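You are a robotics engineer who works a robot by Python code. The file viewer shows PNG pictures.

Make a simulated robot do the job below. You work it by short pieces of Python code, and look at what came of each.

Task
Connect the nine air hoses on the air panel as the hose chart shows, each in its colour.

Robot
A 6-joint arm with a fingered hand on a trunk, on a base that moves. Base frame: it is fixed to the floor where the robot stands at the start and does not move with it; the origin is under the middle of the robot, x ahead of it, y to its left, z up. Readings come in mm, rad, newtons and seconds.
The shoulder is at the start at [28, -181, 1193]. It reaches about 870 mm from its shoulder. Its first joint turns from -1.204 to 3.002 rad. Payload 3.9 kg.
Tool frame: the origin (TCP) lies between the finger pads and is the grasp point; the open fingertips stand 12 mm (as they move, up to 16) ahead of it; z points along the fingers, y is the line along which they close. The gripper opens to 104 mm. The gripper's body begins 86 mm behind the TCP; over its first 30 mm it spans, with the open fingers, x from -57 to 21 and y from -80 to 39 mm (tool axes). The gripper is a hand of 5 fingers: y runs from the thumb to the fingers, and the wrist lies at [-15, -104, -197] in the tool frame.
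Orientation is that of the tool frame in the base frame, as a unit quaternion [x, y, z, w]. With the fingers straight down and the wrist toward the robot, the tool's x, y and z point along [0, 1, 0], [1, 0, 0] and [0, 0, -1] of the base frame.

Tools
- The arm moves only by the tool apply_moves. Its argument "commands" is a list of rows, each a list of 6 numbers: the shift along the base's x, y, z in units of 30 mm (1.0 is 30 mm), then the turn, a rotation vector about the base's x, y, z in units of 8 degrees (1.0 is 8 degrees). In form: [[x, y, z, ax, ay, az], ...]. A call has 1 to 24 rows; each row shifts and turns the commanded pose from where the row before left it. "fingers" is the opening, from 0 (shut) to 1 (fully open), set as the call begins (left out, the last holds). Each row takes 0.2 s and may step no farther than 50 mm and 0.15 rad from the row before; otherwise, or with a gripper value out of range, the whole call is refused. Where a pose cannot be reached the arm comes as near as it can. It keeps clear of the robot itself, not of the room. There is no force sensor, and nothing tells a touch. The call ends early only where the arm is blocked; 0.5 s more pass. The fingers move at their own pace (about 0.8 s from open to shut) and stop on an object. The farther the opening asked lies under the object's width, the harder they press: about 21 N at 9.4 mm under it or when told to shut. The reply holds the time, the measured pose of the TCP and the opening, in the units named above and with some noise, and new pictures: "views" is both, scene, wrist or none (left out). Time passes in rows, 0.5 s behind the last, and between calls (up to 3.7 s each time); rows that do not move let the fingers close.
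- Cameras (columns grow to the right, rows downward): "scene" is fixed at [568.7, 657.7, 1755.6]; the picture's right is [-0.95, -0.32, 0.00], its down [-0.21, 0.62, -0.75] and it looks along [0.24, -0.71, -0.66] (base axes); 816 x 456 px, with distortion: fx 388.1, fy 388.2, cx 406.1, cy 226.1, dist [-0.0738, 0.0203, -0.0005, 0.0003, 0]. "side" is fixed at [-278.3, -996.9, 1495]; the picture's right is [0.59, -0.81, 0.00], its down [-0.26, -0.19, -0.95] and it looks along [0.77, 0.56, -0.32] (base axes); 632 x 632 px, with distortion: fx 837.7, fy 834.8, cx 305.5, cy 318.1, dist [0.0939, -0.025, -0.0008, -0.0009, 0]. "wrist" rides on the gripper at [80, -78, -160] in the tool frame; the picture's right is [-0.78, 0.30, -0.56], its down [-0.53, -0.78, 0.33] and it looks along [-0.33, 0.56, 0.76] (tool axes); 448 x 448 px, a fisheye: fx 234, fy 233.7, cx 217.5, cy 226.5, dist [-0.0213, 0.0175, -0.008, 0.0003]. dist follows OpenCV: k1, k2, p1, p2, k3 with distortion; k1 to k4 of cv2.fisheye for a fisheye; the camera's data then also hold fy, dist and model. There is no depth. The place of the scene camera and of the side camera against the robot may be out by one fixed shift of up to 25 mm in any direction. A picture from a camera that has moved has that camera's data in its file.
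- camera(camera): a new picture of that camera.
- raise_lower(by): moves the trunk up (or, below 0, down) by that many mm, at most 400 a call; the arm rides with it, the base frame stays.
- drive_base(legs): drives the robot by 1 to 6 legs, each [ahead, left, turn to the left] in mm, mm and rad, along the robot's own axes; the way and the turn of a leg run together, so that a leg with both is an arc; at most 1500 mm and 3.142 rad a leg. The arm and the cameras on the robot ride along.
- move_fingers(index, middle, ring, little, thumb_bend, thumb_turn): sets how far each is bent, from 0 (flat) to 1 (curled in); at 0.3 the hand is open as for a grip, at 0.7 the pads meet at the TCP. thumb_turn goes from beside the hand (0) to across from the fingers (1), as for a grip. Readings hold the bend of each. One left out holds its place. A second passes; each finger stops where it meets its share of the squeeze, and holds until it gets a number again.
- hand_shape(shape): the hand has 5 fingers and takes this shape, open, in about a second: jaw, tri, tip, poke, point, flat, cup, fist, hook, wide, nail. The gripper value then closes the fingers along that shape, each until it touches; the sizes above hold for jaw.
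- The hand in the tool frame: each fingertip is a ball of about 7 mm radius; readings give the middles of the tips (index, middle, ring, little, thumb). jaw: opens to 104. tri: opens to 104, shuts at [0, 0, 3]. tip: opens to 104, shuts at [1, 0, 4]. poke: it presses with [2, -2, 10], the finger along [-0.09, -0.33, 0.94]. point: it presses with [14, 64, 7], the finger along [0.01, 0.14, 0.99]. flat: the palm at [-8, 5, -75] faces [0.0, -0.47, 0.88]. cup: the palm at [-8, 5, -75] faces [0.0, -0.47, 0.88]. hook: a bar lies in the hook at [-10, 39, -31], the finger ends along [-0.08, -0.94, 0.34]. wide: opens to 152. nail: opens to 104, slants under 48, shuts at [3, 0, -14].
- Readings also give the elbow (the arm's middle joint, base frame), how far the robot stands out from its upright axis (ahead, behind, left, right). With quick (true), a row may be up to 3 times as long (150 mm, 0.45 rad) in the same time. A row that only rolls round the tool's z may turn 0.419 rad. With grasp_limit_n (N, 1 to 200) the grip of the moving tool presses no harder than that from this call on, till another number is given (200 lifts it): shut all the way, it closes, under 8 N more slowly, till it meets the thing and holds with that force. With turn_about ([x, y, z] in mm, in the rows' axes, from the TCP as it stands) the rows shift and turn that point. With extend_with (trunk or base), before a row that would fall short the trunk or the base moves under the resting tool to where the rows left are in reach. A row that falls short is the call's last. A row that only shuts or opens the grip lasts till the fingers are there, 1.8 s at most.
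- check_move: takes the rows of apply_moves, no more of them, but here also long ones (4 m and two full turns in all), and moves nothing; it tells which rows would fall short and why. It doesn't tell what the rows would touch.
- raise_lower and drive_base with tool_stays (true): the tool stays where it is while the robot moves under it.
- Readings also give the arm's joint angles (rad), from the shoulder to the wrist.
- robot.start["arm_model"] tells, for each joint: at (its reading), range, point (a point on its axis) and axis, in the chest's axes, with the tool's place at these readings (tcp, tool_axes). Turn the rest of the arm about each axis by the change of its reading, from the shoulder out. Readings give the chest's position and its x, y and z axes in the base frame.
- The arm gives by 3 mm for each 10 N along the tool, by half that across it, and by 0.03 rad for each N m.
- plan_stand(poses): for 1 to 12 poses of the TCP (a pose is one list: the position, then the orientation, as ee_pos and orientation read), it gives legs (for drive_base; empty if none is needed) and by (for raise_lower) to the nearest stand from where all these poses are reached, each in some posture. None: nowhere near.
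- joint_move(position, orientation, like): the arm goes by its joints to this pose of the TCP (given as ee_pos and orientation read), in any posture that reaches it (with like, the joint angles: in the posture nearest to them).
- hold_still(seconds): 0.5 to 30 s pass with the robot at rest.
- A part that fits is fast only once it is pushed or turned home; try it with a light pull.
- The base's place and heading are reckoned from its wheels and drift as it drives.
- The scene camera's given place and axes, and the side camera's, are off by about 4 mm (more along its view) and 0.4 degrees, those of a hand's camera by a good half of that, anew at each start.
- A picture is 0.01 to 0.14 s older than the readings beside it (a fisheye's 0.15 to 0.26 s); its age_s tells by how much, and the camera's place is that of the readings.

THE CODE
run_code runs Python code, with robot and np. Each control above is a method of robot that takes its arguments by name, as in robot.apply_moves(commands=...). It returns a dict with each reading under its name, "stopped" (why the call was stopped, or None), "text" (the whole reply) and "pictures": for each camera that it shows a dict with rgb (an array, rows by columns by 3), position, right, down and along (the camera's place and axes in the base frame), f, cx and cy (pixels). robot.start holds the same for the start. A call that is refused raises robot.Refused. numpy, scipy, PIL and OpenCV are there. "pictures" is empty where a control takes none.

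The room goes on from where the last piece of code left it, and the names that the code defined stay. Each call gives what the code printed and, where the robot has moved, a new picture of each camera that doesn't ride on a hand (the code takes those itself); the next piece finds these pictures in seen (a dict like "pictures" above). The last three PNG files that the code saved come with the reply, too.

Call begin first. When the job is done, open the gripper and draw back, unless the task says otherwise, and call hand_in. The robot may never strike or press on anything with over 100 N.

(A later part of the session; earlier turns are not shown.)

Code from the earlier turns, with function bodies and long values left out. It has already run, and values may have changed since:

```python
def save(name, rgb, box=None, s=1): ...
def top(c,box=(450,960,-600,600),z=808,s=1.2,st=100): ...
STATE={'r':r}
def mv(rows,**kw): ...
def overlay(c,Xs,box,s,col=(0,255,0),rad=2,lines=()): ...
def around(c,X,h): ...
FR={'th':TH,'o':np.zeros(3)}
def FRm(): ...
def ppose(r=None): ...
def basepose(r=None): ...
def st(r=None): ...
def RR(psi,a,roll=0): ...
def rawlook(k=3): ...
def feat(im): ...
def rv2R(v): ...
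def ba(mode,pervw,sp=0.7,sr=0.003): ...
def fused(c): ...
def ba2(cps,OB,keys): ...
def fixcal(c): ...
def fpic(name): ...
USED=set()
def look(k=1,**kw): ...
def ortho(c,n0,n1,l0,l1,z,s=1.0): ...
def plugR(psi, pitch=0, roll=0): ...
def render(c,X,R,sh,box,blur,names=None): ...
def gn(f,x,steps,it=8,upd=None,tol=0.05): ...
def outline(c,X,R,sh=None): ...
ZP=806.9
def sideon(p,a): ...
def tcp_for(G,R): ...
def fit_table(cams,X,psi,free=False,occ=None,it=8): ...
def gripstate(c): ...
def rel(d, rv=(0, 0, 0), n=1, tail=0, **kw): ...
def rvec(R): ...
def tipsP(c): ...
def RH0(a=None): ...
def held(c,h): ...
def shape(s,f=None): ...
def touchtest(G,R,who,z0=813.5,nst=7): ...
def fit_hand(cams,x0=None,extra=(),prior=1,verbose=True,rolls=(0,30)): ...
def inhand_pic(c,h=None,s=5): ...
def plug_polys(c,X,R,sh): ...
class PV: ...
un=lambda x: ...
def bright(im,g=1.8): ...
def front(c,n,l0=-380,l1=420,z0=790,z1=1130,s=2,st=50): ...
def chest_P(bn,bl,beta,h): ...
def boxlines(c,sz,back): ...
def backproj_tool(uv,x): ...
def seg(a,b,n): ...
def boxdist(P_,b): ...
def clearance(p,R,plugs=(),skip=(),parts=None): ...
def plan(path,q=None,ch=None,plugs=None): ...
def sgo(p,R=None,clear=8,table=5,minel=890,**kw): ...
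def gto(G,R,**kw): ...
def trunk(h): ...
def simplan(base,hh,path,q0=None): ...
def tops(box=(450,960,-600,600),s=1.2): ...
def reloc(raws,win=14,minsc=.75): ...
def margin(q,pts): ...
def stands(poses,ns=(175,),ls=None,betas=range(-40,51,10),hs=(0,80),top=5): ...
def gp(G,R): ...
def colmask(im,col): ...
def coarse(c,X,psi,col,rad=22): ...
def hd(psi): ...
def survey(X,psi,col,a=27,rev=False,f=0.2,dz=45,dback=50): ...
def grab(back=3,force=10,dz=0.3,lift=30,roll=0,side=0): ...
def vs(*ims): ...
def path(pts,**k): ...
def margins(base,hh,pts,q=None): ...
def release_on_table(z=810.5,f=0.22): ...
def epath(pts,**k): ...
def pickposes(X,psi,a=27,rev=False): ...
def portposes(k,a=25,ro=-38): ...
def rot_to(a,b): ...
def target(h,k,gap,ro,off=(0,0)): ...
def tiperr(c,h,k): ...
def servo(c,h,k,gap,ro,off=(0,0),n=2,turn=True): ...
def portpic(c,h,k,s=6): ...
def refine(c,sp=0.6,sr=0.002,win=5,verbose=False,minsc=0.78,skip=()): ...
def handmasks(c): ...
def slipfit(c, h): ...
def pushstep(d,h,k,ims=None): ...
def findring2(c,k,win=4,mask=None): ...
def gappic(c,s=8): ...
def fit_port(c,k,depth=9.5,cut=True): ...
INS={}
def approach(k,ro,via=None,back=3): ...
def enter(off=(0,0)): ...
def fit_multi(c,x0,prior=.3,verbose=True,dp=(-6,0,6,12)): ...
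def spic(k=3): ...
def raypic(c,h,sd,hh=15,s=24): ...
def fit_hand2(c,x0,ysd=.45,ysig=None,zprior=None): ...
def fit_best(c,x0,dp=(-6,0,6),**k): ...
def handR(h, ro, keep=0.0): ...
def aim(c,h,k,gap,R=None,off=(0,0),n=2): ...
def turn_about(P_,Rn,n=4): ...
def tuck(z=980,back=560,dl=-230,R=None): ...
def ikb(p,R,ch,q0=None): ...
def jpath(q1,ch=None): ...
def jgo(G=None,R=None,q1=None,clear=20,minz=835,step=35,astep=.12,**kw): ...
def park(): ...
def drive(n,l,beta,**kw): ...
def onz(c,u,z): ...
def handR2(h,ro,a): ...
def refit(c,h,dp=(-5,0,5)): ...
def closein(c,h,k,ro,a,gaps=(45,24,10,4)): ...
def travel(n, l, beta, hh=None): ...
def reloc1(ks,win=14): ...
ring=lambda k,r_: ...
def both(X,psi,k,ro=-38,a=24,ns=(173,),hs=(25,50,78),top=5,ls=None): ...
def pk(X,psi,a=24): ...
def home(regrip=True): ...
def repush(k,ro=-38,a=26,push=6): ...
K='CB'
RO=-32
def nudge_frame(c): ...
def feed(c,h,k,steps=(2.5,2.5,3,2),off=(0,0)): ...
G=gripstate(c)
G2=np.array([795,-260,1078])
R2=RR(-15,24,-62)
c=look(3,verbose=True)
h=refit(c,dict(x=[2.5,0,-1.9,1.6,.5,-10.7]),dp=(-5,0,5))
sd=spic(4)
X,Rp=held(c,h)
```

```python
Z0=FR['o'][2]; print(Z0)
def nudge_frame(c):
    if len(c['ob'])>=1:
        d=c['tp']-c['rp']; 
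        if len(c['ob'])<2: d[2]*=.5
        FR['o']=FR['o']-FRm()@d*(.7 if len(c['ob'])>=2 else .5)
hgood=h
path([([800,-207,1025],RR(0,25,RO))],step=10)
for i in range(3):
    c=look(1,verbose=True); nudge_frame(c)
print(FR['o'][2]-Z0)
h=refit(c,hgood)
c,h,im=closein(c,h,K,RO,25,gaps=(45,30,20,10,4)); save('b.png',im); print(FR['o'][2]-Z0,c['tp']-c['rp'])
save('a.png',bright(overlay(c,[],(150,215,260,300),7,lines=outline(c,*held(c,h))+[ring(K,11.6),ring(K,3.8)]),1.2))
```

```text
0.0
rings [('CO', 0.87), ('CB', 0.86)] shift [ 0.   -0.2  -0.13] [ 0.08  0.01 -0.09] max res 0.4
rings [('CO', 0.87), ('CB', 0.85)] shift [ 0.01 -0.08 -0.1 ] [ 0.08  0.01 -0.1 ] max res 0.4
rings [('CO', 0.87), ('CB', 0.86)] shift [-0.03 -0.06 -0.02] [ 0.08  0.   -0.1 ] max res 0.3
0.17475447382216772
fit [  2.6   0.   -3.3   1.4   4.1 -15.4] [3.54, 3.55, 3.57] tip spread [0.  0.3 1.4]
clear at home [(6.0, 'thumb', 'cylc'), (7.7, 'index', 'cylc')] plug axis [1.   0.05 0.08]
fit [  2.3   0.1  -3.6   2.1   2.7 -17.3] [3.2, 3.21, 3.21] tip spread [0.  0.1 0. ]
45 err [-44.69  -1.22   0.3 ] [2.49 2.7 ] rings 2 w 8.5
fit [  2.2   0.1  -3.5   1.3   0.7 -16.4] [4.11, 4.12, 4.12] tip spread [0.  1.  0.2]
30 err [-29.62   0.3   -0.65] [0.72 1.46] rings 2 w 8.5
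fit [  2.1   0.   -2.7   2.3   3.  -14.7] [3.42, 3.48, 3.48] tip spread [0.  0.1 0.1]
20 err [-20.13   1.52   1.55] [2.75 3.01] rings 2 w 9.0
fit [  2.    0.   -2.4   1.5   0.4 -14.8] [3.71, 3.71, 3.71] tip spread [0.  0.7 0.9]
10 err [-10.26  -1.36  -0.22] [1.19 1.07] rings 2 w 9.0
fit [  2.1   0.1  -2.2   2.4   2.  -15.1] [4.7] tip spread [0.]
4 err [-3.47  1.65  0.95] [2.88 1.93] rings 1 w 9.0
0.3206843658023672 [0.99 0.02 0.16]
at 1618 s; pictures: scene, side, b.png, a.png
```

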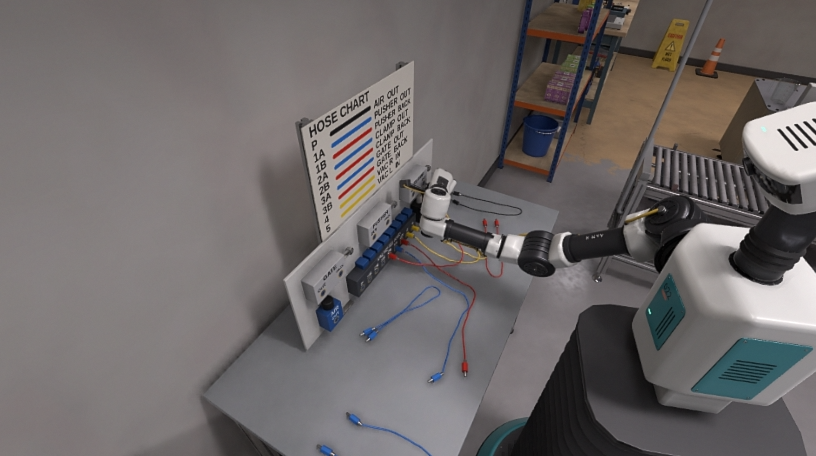

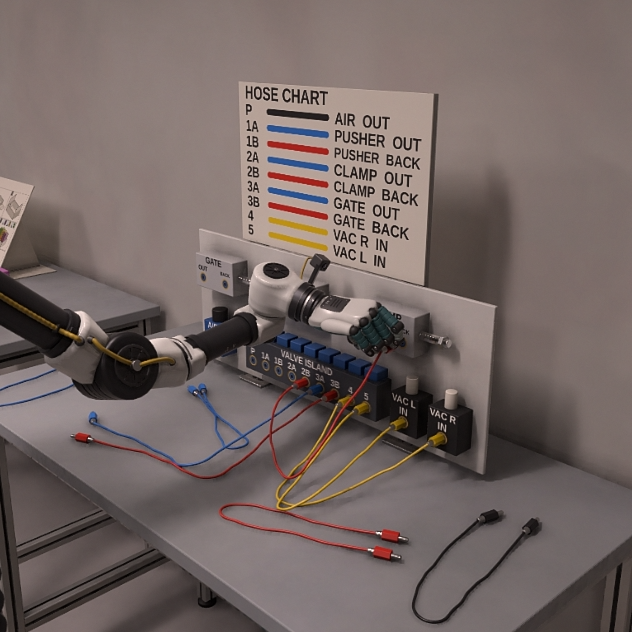

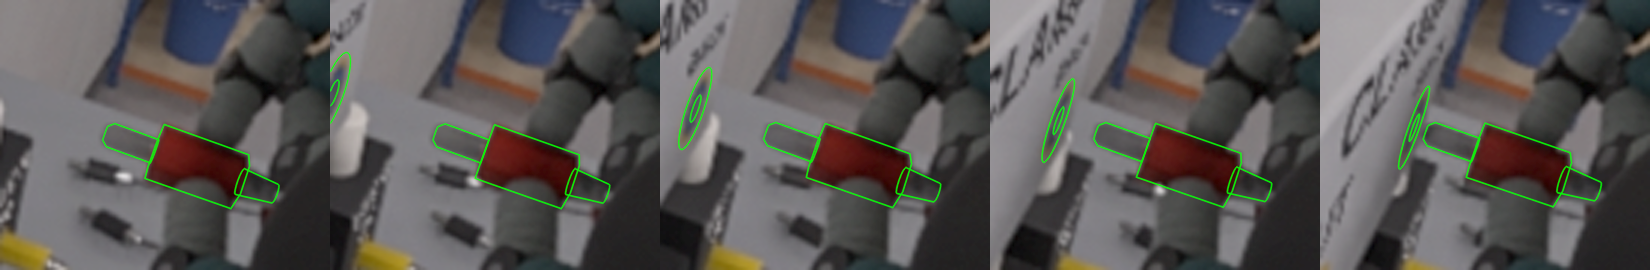

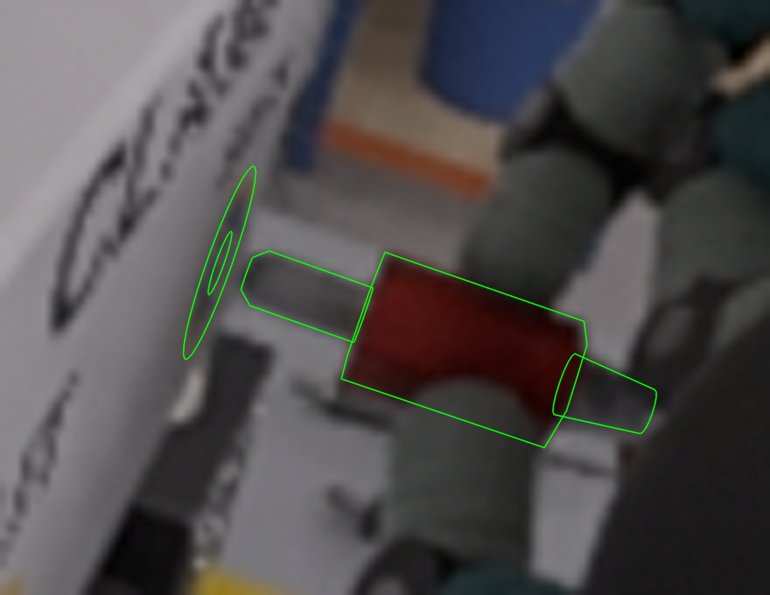

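```python
aim(c,h,K,3.5,off=(.3,.2)); c=look(2); h=refit(c,h,(0,)); print(tiperr(c,h,K),len(c['ob'])); nudge_frame(c)
c,hs,im=feed(c,h,K,off=(.2,.2)); save('b.png',im); save('a.png',gappic(c))
```

```text
fit [  2.4   0.1  -2.6   2.2   2.8 -14.6] [4.23] tip spread [0.]
(array([-3.74, -0.96, -0.1 ]), array([3.13, 2.7 ])) 2
cmd [2.9 0.9 0.2] rigid tip [-1.94  0.86  0.68] | seen tip [-2.08  1.18  0.89] ang [3.45 3.  ] slip [-0.1  0.1  0.2  0.1  0.5  0.9] w 8.9 rings 2
cmd [2.5 0.  0. ] rigid tip [0.55 1.2  0.06] | seen tip [0.32 1.44 0.23] ang [3.18 2.9 ] slip [-0.2  0.2  0.2 -0.2  0.1  0.5] w 8.9 rings 1
cmd [2.5 0.  0. ] rigid tip [2.55 0.02 0.11] | seen tip [ 2.08 -0.51 -0.3 ] ang [1.87 1.97] slip [-0.5  0.1  0.  -0.8 -1.4 -0.6] w 8.9 rings 1
cmd [3.  0.9 0.8] rigid tip [4.66 1.18 0.6 ] | seen tip [ 3.78 -0.16 -0.02] ang [0.94 1.78] slip [-0.9 -0.2 -0.3 -1.5 -2.  -0.2] w 9.0 rings 1
cmd [2.  0.4 0.6] rigid tip [7.18 0.5  2.02] | seen tip [ 6.27 -0.43  0.89] ang [1.58 0.4 ] slip [-1.  -0.1 -0.2 -0.2 -2.8  0.6] w 8.9 rings 0
in True 6.267504390476915
at 1626 s; pictures: scene, side, a.png
```

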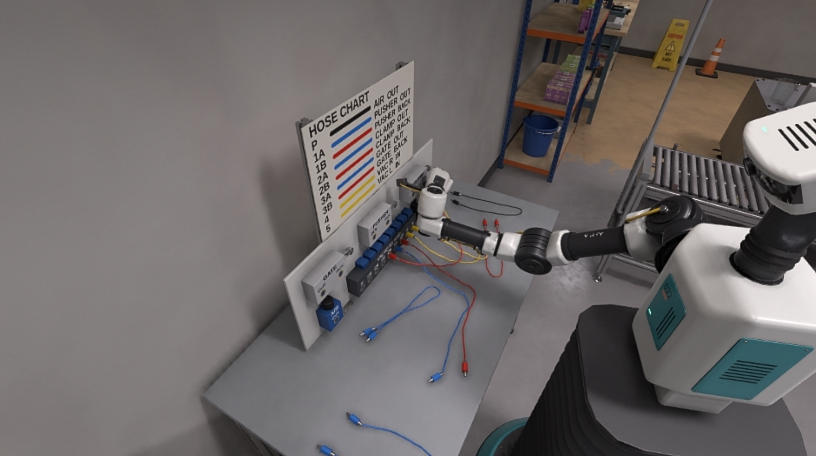

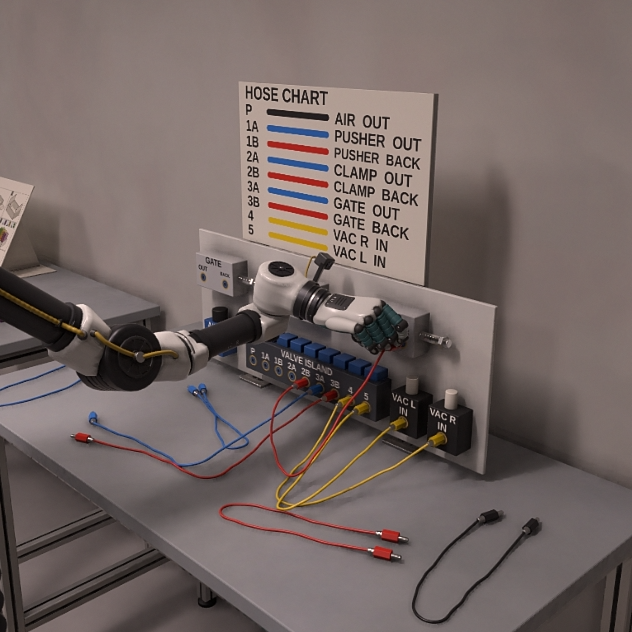

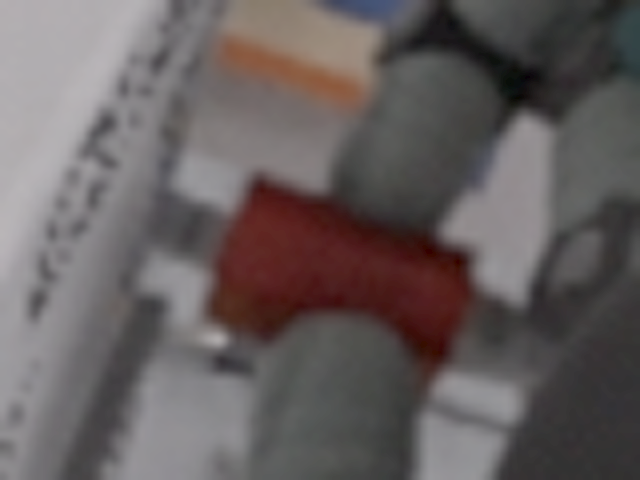

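```python
c,hs=pushstep([2,0,-0.6],h,K); INS['d']=tiperr(c,hs,K)[0][0]
save('a.png',home()); st(); FR['o'][2]=0
save('t.png',tops((450,960,-560,600),1.1))
```

```text
cmd [ 2.   0.  -0.6] rigid tip [8.91 0.37 1.53] | seen tip [ 7.81 -0.51  0.25] ang [ 1.3 -0.3] slip [-1.2 -0.1  0.  -0.1 -3.5  1.1] w 8.9 rings 0
 regrip depth 7.0 g [-1.7  0.9  3.9]
 depth 7.7 grip [-3.   0.8  0.7] lag 1.8 w 8.6
 depth 9.0 grip [-3.1  0.7  1.1] lag 3.0 w 9.2
 depth 12.8 grip [-2.8  0.5  0.2] lag 2.4 w 9.1
 depth 15.2 grip [-2.6  0.5  0.2] lag 2.8 w 9.2
 after light pull 14.7
CB FINAL [13.65  0.02 -0.02 -0.7   1.24] 5.6 rings 1
tcp [ 824.58 -198.94 1060.25] w 21.7 q [ 0.58  0.38  1.32 -0.91 -1.54  1.61] elbow [ 447.91  -45.75 1024.35] trunk -374.0
at 1648 s; pictures: scene, side, a.png, t.png
```

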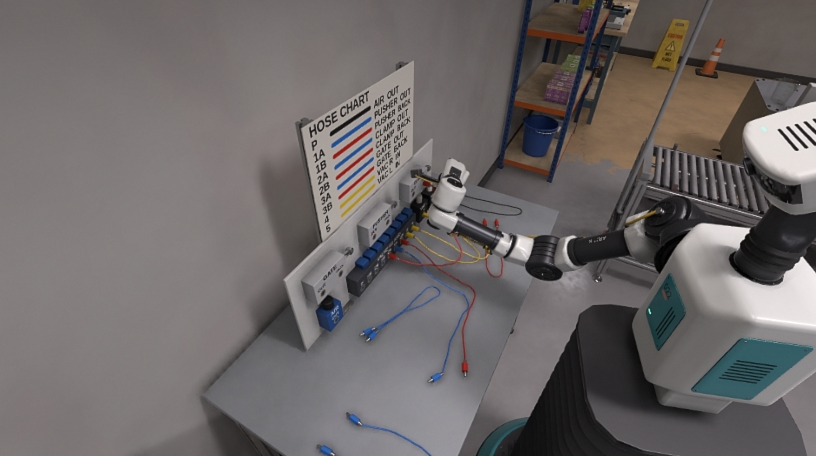

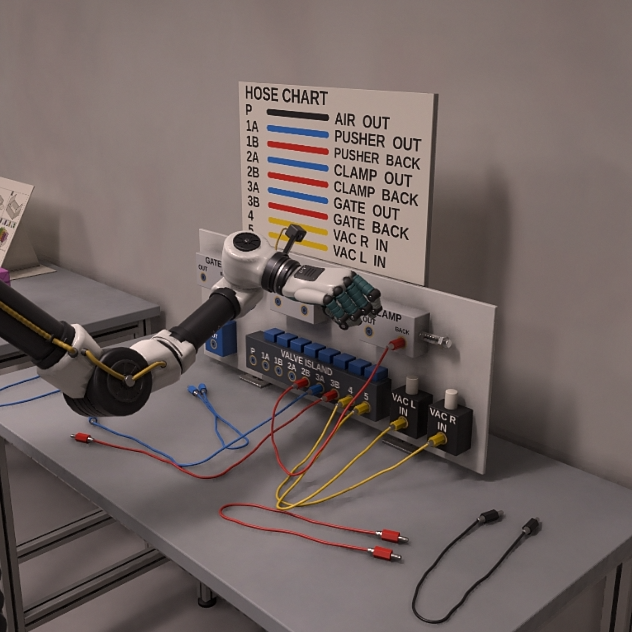

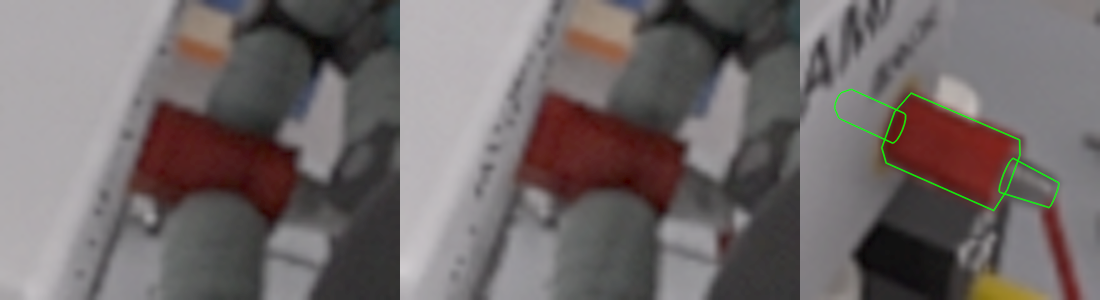

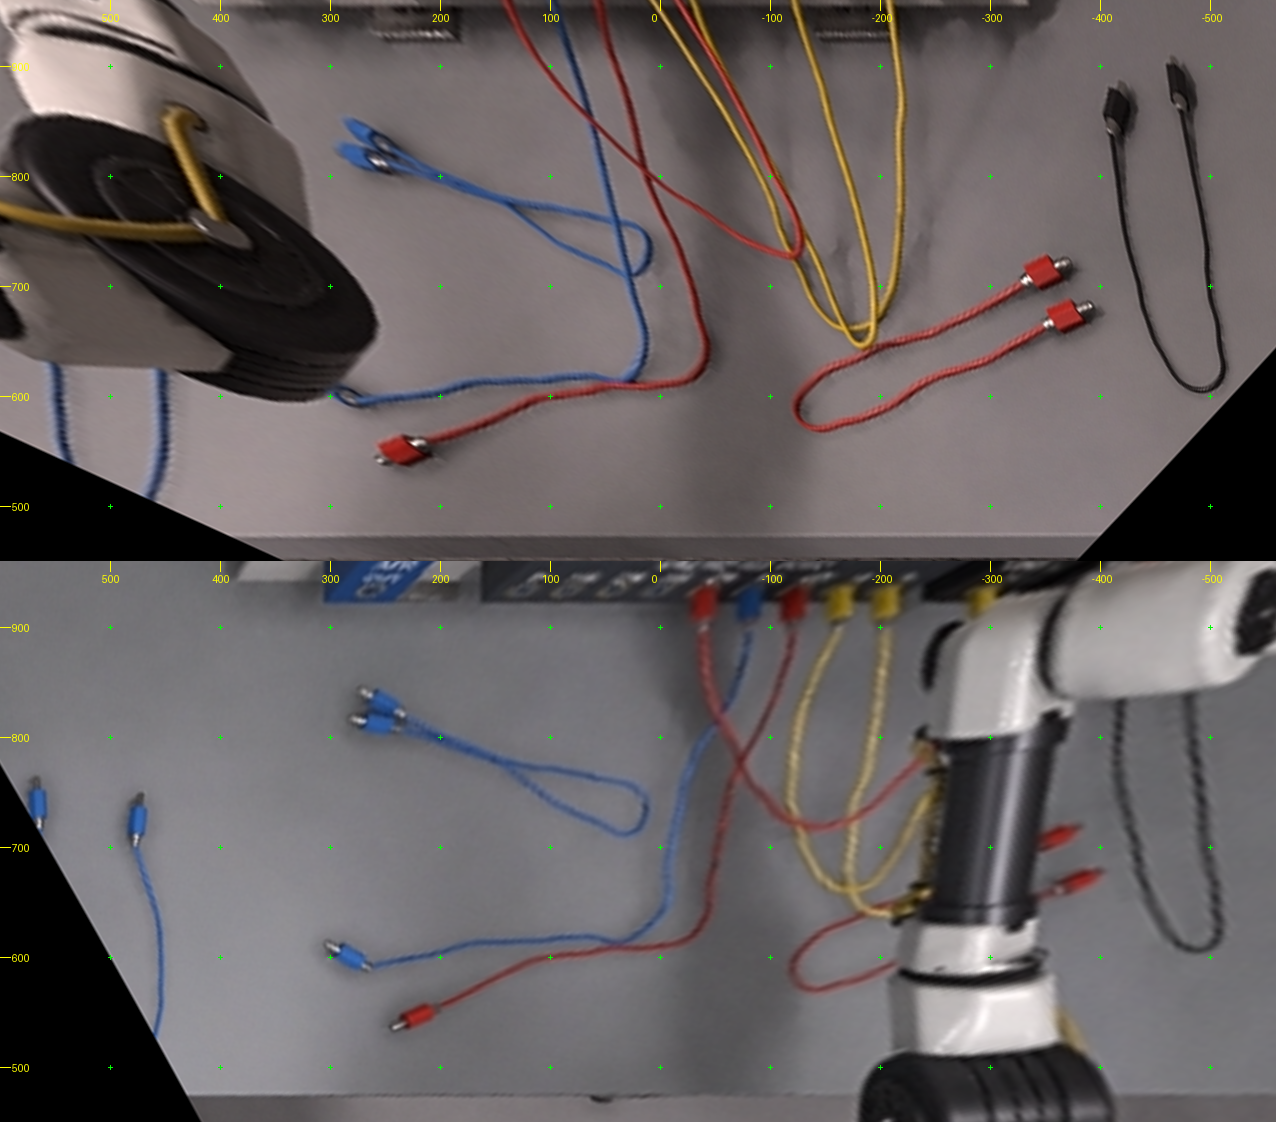

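```python
X=[822,256]
pts=[([790,256,900],RR(-10,-10)),([822,256,807],RR(-10,-10)),([790,250,807],RR(-10,-10))]+pk([790,255],80)
for b in [(170,560,10),(170,600,10),(170,600,5),(170,520,15),(150,560,10)]: print(b,margins(b,70,pts))
travel(168,580,8,70)
jgo([770,240,930],RR(45,15)); reloc([rawlook(1)]); print(basepose())
gto([780,215,870],RR(45,15)); c=look(3)
save('t.png',top(c,(700,900,80,330),807,5,25))
```

```text
(170, 560, 10) ['0.6[1.0, 0.1, 0.5, -0.5, -1.8, 1.7]', 'X', 'X', '1.7[0.3, 0.7, 1.5, 0.9, -1.0, 0.4]', '2.0[0.3, 0.7, 1.4, 0.9, -0.9, 0.3]', '2.1[0.3, 0.5, 1.3, 0.7, -0.9, 0.3]']
(170, 600, 10) ['0.4[1.1, 0.2, 0.4, -0.5, -1.7, 1.7]', 'X', 'X', '1.4[0.3, 0.8, 1.4, 1.0, -1.0, 0.3]', '1.7[0.3, 0.7, 1.3, 1.0, -0.9, 0.2]', '2.1[0.4, 0.6, 1.2, 0.8, -0.9, 0.2]']
(170, 600, 5) ['X', 'X', 'X', '2.0[0.5, 0.6, 1.3, 0.9, -1.1, 0.2]', '2.3[0.5, 0.6, 1.2, 0.9, -1.0, 0.1]', '2.2[0.5, 0.4, 1.1, 0.8, -0.9, 0.1]']
(170, 520, 15) ['0.5[0.9, 0.2, 0.7, -0.5, -1.9, 1.7]', 'X', 'X', '1.3[0.1, 0.8, 1.6, 0.8, -0.9, 0.6]', '1.7[0.1, 0.7, 1.5, 0.8, -0.9, 0.5]', '2.0[0.2, 0.5, 1.4, 0.6, -0.9, 0.5]']
(150, 560, 10) ['X', 'X', 'X', '1.9[0.4, 0.7, 1.4, 0.9, -1.1, 0.3]', '2.1[0.4, 0.6, 1.3, 0.8, -1.0, 0.2]', '2.1[0.4, 0.5, 1.2, 0.7, -0.9, 0.2]']
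base [162.1 184.9   8. ]
base [170.9 590.8   7.9]
tcp [677.65 334.7  961.2 ] w 21.7 q [ 0.21  0.2   2.09 -0.18 -1.67  1.01] elbow [307.71 360.81 950.4 ] trunk -369.0
reloc [-1.11 -1.2 ] -0.31 [7] maxres 0.15
reloc [-0.02 -0.  ] -0.0 [7] maxres 0.15
(np.float64(171.70812209943622), np.float64(592.3165865905625), np.float64(7.635808994537432))
at 1662 s; pictures: scene, side, t.png
```

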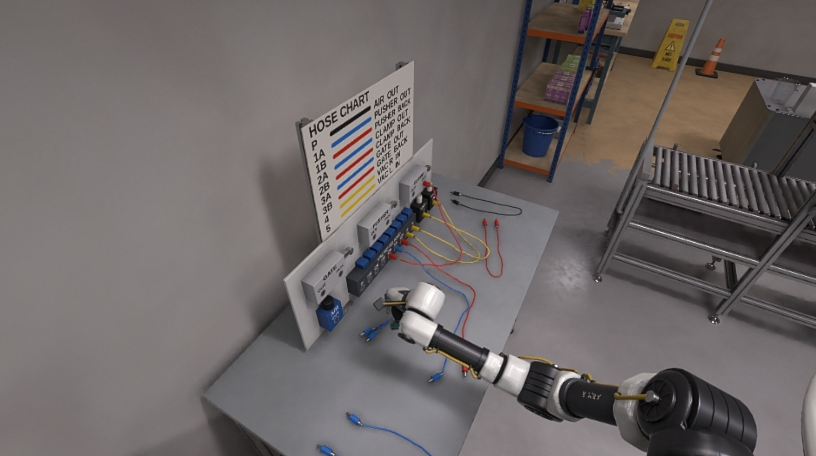

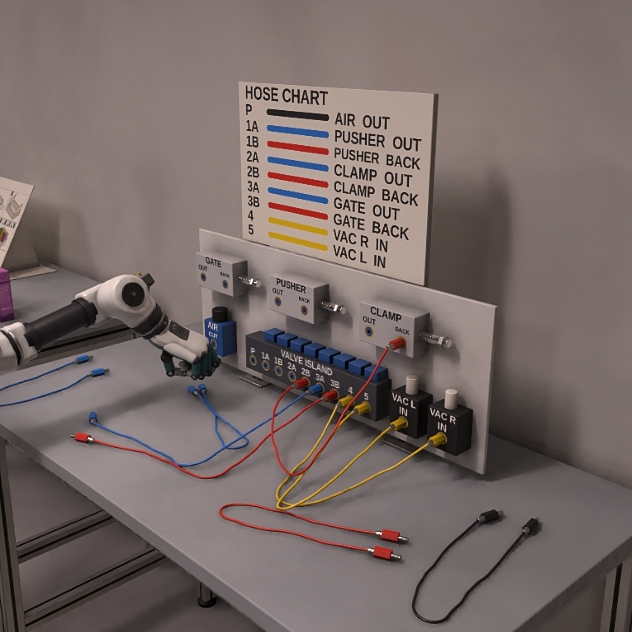

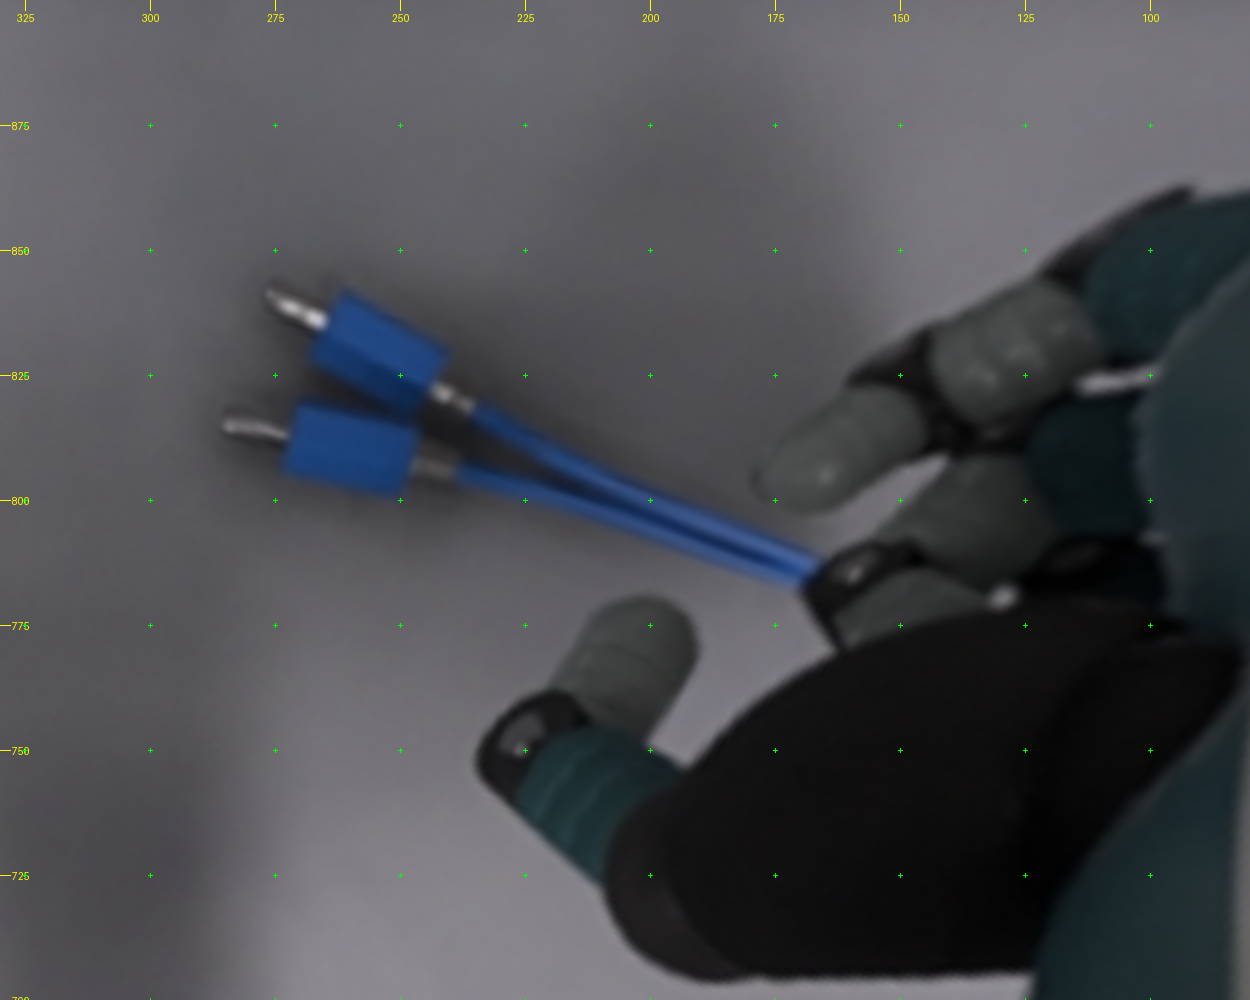

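```python
R=RR(161,-15); G=np.array([820.5,260.5,0])
pts=[(G+[-30,0,930],R),(G+[0,0,840],R),(G+[0,0,808],R),(G+hd(161)*34+[0,0,808],R)]
print(margins(basepose(),70,pts),clearance(*gp(G+[0,0,808],R),USED,skip=('table',))[:3])
gto([770,230,930],RR(60,10)); epath([([785,255,930],RR(110,-5)),(G+[-30,0,930],R)],fingers=0.0,grasp_limit_n=5)
gto(G+[0,0,840],R,clear=4); c=look(2,sp=.7); print(gripstate(c),c['width'],tipsP(c),len(c['ob']))
Xn,pn,_,_=fit_table([c],np.array([810,260,ZP]),82); Xf,pf,_,_=fit_table([c],np.array([829,255,ZP]),60); print(Xn,pn,Xf,pf)
save('a.png',bright(overlay(c,[],around(c,Xn,50),5,lines=outline(c,Xn,plugR(pn))+outline(c,Xf,plugR(pf))),1.3))
```

```text
['2.3[0.7, 0.6, 1.2, 1.0, -1.5, -1.3]', '1.1[0.9, 0.5, 0.6, 0.9, -1.3, -1.7]', 'X', '1.9[0.7, 0.5, 0.9, 1.0, -1.3, -1.6]'] [(17.3, 'curled', 'air'), (42.4, 'curled', 'knob'), (49.1, 'palm', 'air')]
[821.19 259.22 841.82] 0.0 [[822.37 264.67 841.25]
 [820.   253.76 842.38]] 4
[811.24 260.3  806.9 ] 77.35691102853342 [829.62 254.37 806.9 ] 60.0730336817646
at 1670 s; pictures: scene, side, a.png
```

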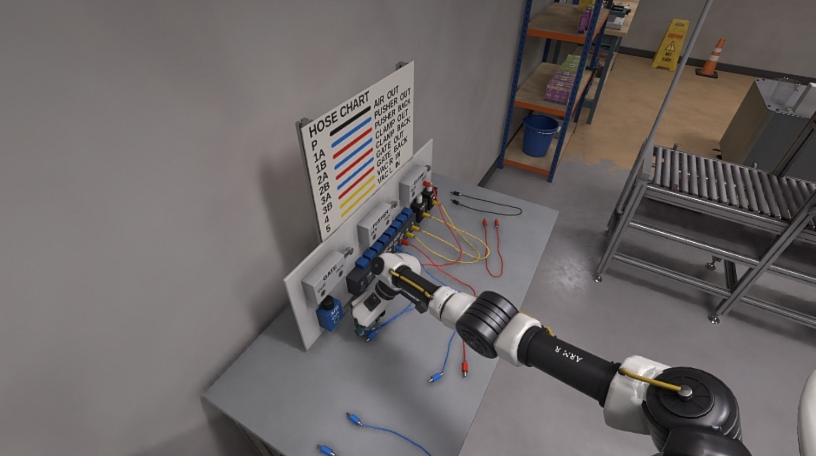

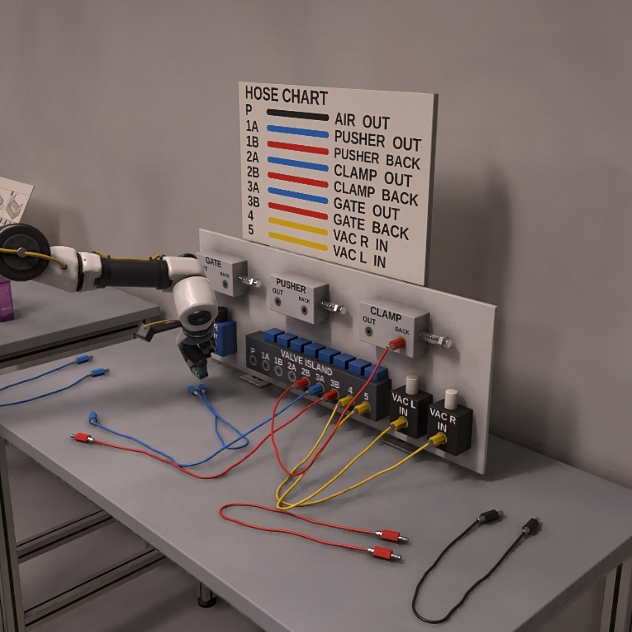

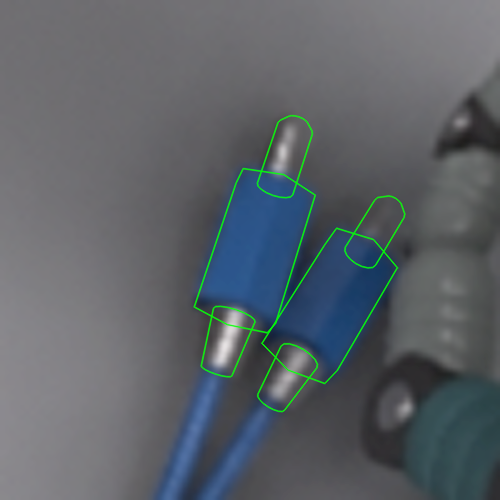

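```python
trunk(20); G=np.array([821.7,260.8,0])
print(margins(basepose(),20,[(G+[0,0,840],R),(G+[0,0,808],R)]))
c=look(1,sp=.7); rel(G+[0,0,826]-gripstate(c),n=3); c=look(1,sp=.7); print(gripstate(c))
rel(G+[0,0,809]-gripstate(c),n=6); c=look(1,sp=.7); print(gripstate(c)); ims=[bright(overlay(c,[],(160,210,280,320),4),1.3)]
if gripstate(c)[2]<812:
    rel(hd(161)*36+[0,0,809.3-gripstate(c)[2]],n=9); c=look(1,sp=.7); print(gripstate(c)); ims.append(bright(overlay(c,[],(160,210,280,320),4),1.3)); rel(-hd(161)*4,n=2)
rel([0,0,50],n=5); c=look(1); ims.append(bright(overlay(c,[],(140,190,260,300),4),1.3))
save('a.png',np.hstack(ims)); save('t.png',tops((650,920,-50,400),1.5))
```

```text
['2.0[0.8, 0.5, 1.0, 1.0, -1.4, -1.5]', '1.7[0.8, 0.5, 0.8, 1.0, -1.3, -1.6]']
[819.35 261.58 827.66]
[820.31 263.6  818.53]
at 1678 s; pictures: scene, side, a.png, t.png
```

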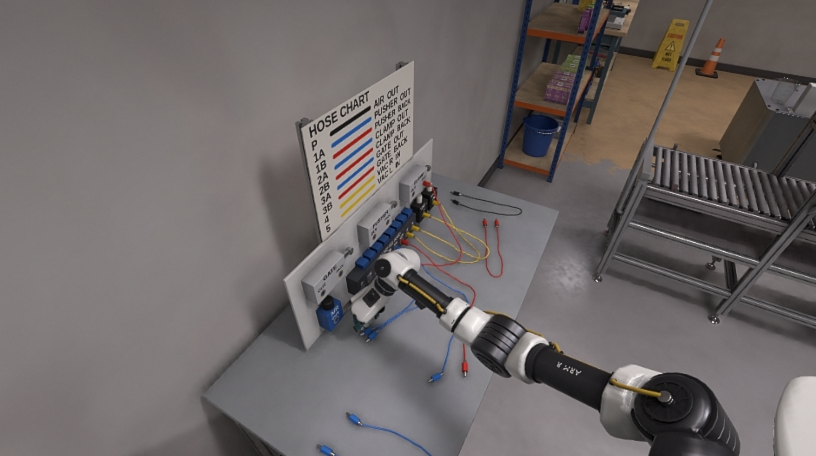

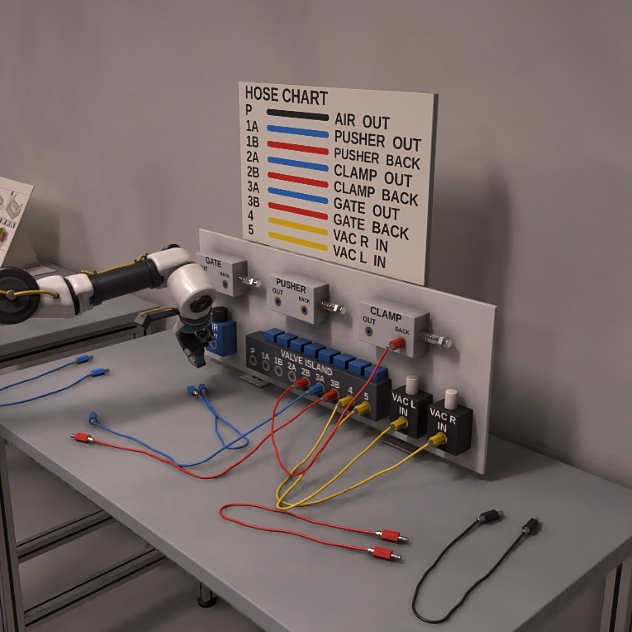

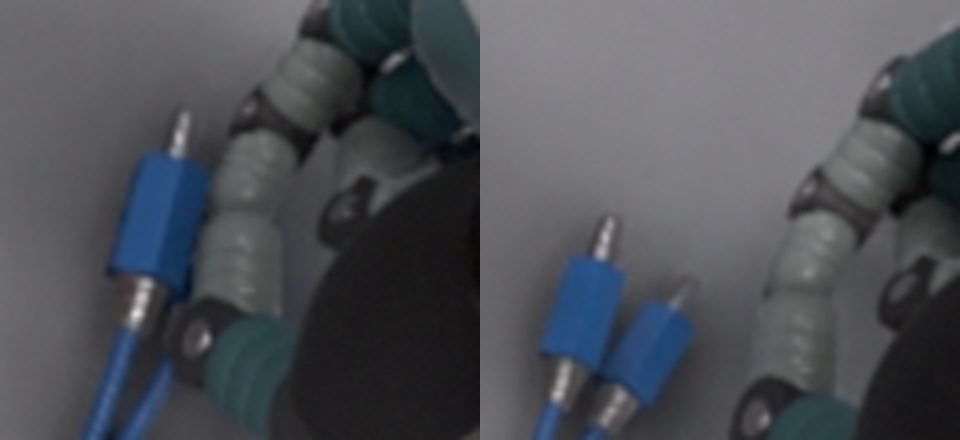

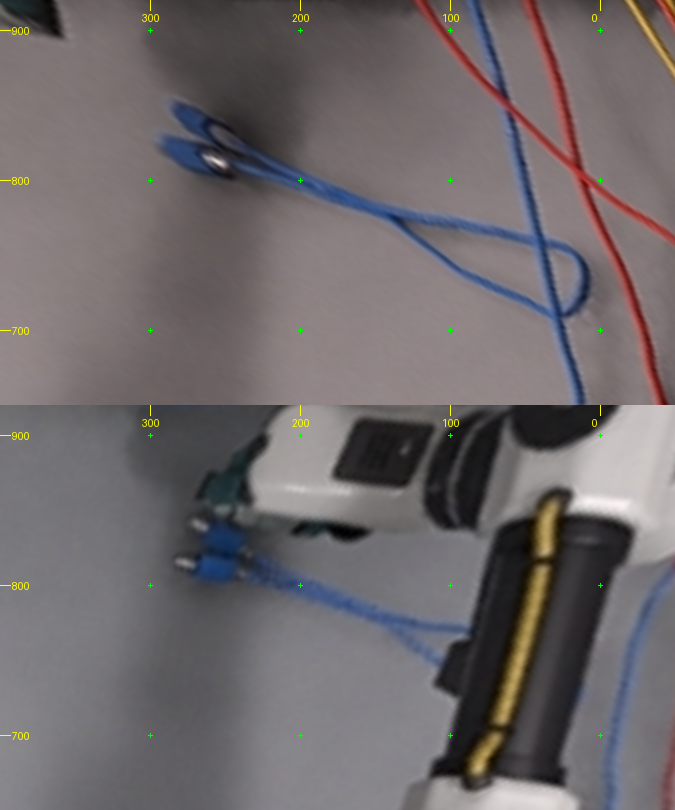

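```python
rel([0,0,25],n=2); STATE['r']=robot.hand_shape(shape='poke'); c=look(2,sp=.7); print(c['tips'])
ft=lambda c:c['tp']+c['tR']@c['tips'][0]
print(ft(c),[(c['tp']+c['tR']@t).round() for t in c['tips']])
rel(np.array([828.5,279,835])-ft(c),n=4); c=look(2,sp=.7); print(ft(c),len(c['ob']))
Xn,pn,_,_=fit_table([c],np.array([811,260,ZP]),78); Xf,pf,_,_=fit_table([c],np.array([829.6,254.4,ZP]),60); print(Xn,pn,Xf,pf)
save('a.png',bright(overlay(c,[],around(c,Xn,70),5,lines=outline(c,Xn,plugR(pn))+outline(c,Xf,plugR(pf))),1.3))
```

```text
[[  2.8   -0.2    2.7 ]
 [ -9.1   -3.6  -47.1 ]
 [-25.2   -7.6  -55.1 ]
 [-37.4   -8.5  -61.5 ]
 [  6.65  -4.05 -39.95]]
[824.33 262.33 873.98] [array([824., 262., 874.]), array([822., 260., 925.]), array([834., 252., 937.]), array([843., 248., 946.]), array([809., 264., 914.])]
[830.01 279.79 835.7 ] 3
[810.34 260.47 806.9 ] 78.89099326286075 [830.09 254.5  806.9 ] 60.78414577588402
at 1684 s; pictures: scene, side, a.png
```

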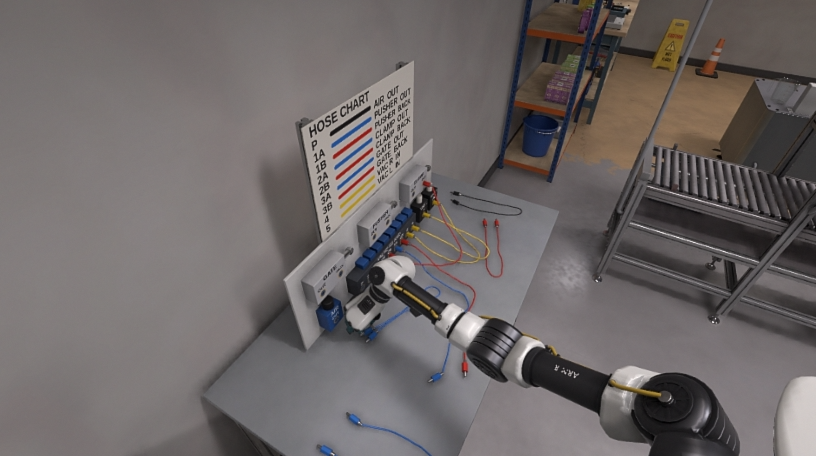

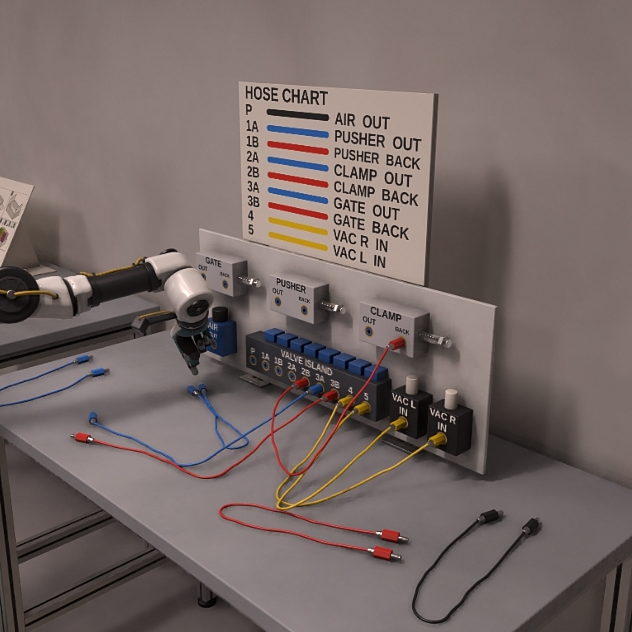

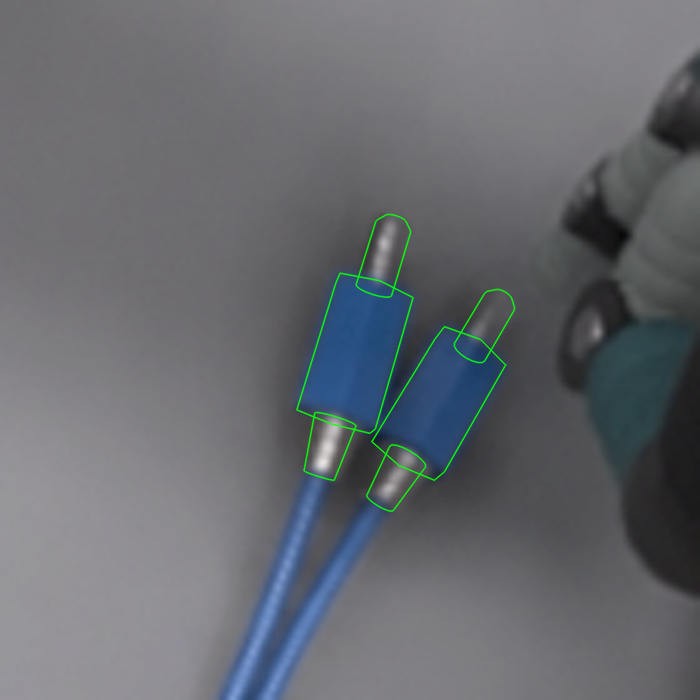

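```python
P0=np.array([827.4,277.3,0])
rel(P0+[0,0,822]-ft(c),n=3); c=look(1,sp=.7); rel(P0+[0,0,815]-ft(c),n=2); c=look(1,sp=.7); print(ft(c)); rel(P0+[0,0,808.8]-ft(c),n=3); c=look(1,sp=.7); print(ft(c))
ims=[bright(overlay(c,[],(140,190,260,300),4),1.3)]
if ft(c)[2]<811:
    rel(hd(175)*22,n=7); c=look(1,sp=.7); print(ft(c)); ims.append(bright(overlay(c,[],(140,190,260,300),4),1.3)); rel(-hd(175)*4)
rel([0,0,28],n=4); c=look(2,sp=.7); ims.append(bright(overlay(c,[],(140,190,260,300),4),1.3))
save('a.png',np.hstack(ims)); save('t.png',top(c,(740,880,180,330),807,5,25))
```

```text
[828.63 277.26 813.53]
[826.85 278.68 808.9 ]
[802.9  281.46 808.4 ]
at 1693 s; pictures: scene, side, a.png, t.png
```

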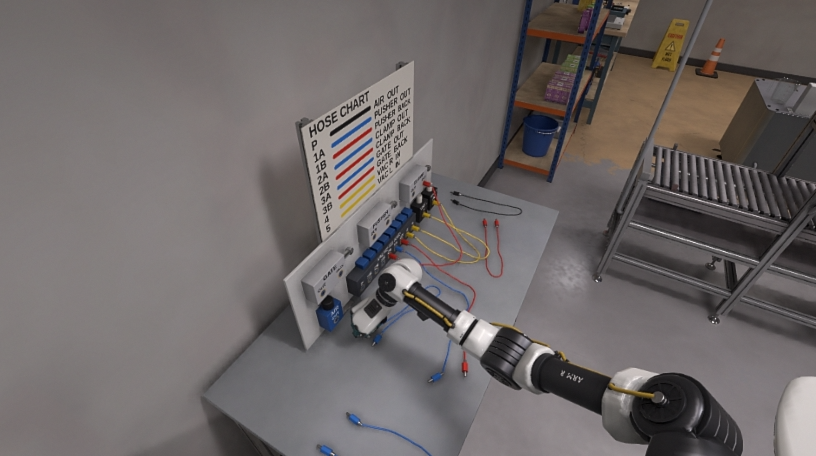

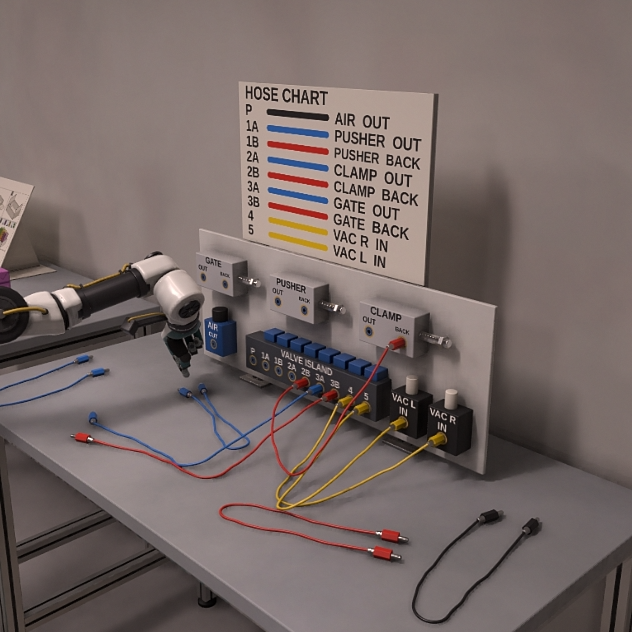

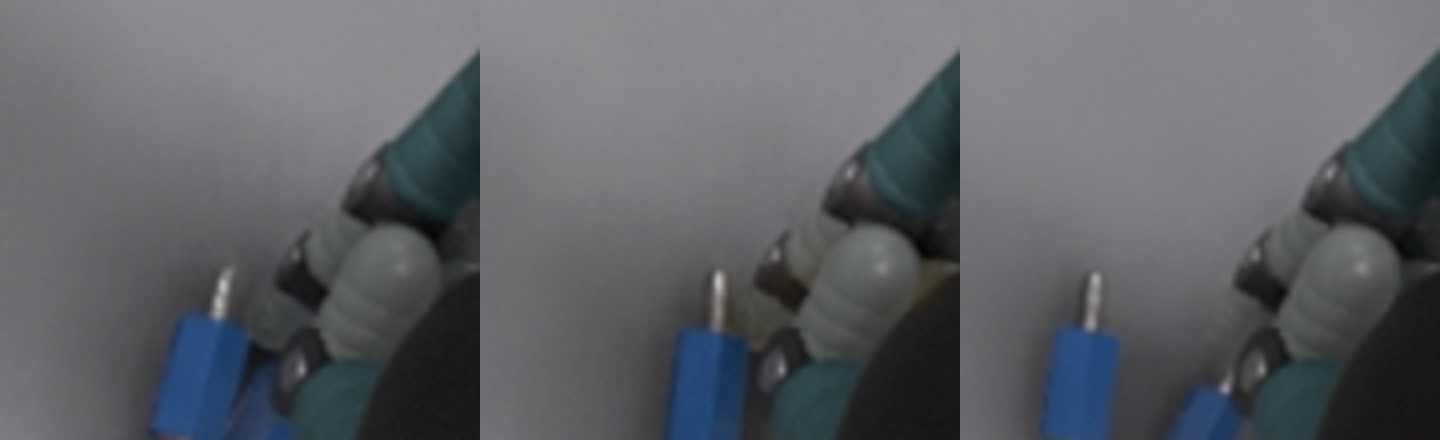

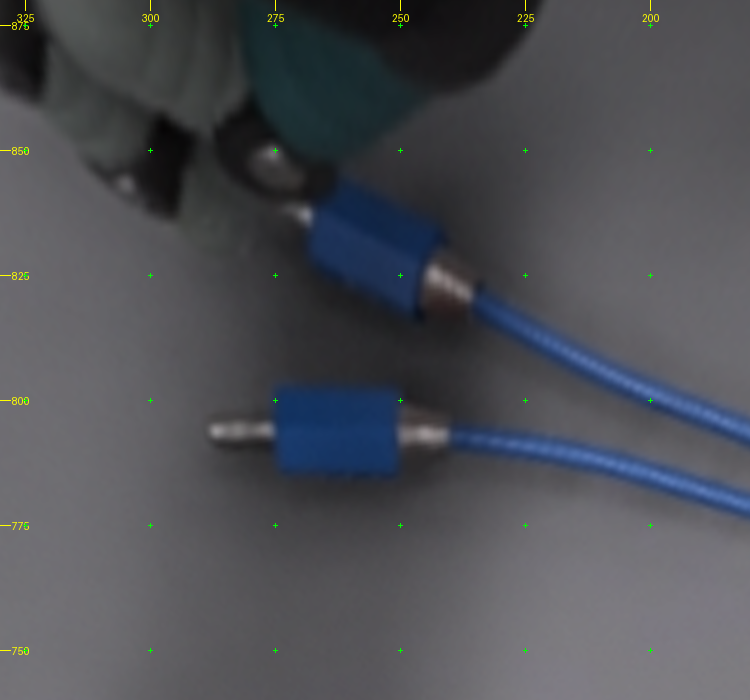

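```python
P0=np.array([810.5,260,0])
rel(P0+[0,0,824]-ft(c),n=4); c=look(1,sp=.7); rel(P0+[0,0,816]-ft(c),n=2); c=look(1,sp=.7); print(ft(c)); rel(P0+[0,0,808.8]-ft(c),n=3); c=look(1,sp=.7); print(ft(c))
if ft(c)[2]<811: rel(hd(178)*27,n=8); rel(-hd(178)*4)
rel([0,0,70],n=5); STATE['r']=robot.hand_shape(shape='nail'); mv([[0]*6]*3,fingers=0.2); c=look(2,sp=.7); print(c['tips'][[0,4]],c['width'])
save('t.png',top(c,(720,880,130,330),807,4,25))
```

```text
[808.98 260.88 816.19]
[813.18 258.16 807.44]
[[  3.8  17.2 -14.2]
 [  2.5 -18.5 -15.8]] 20.9
at 1706 s; pictures: scene, side, t.png
```

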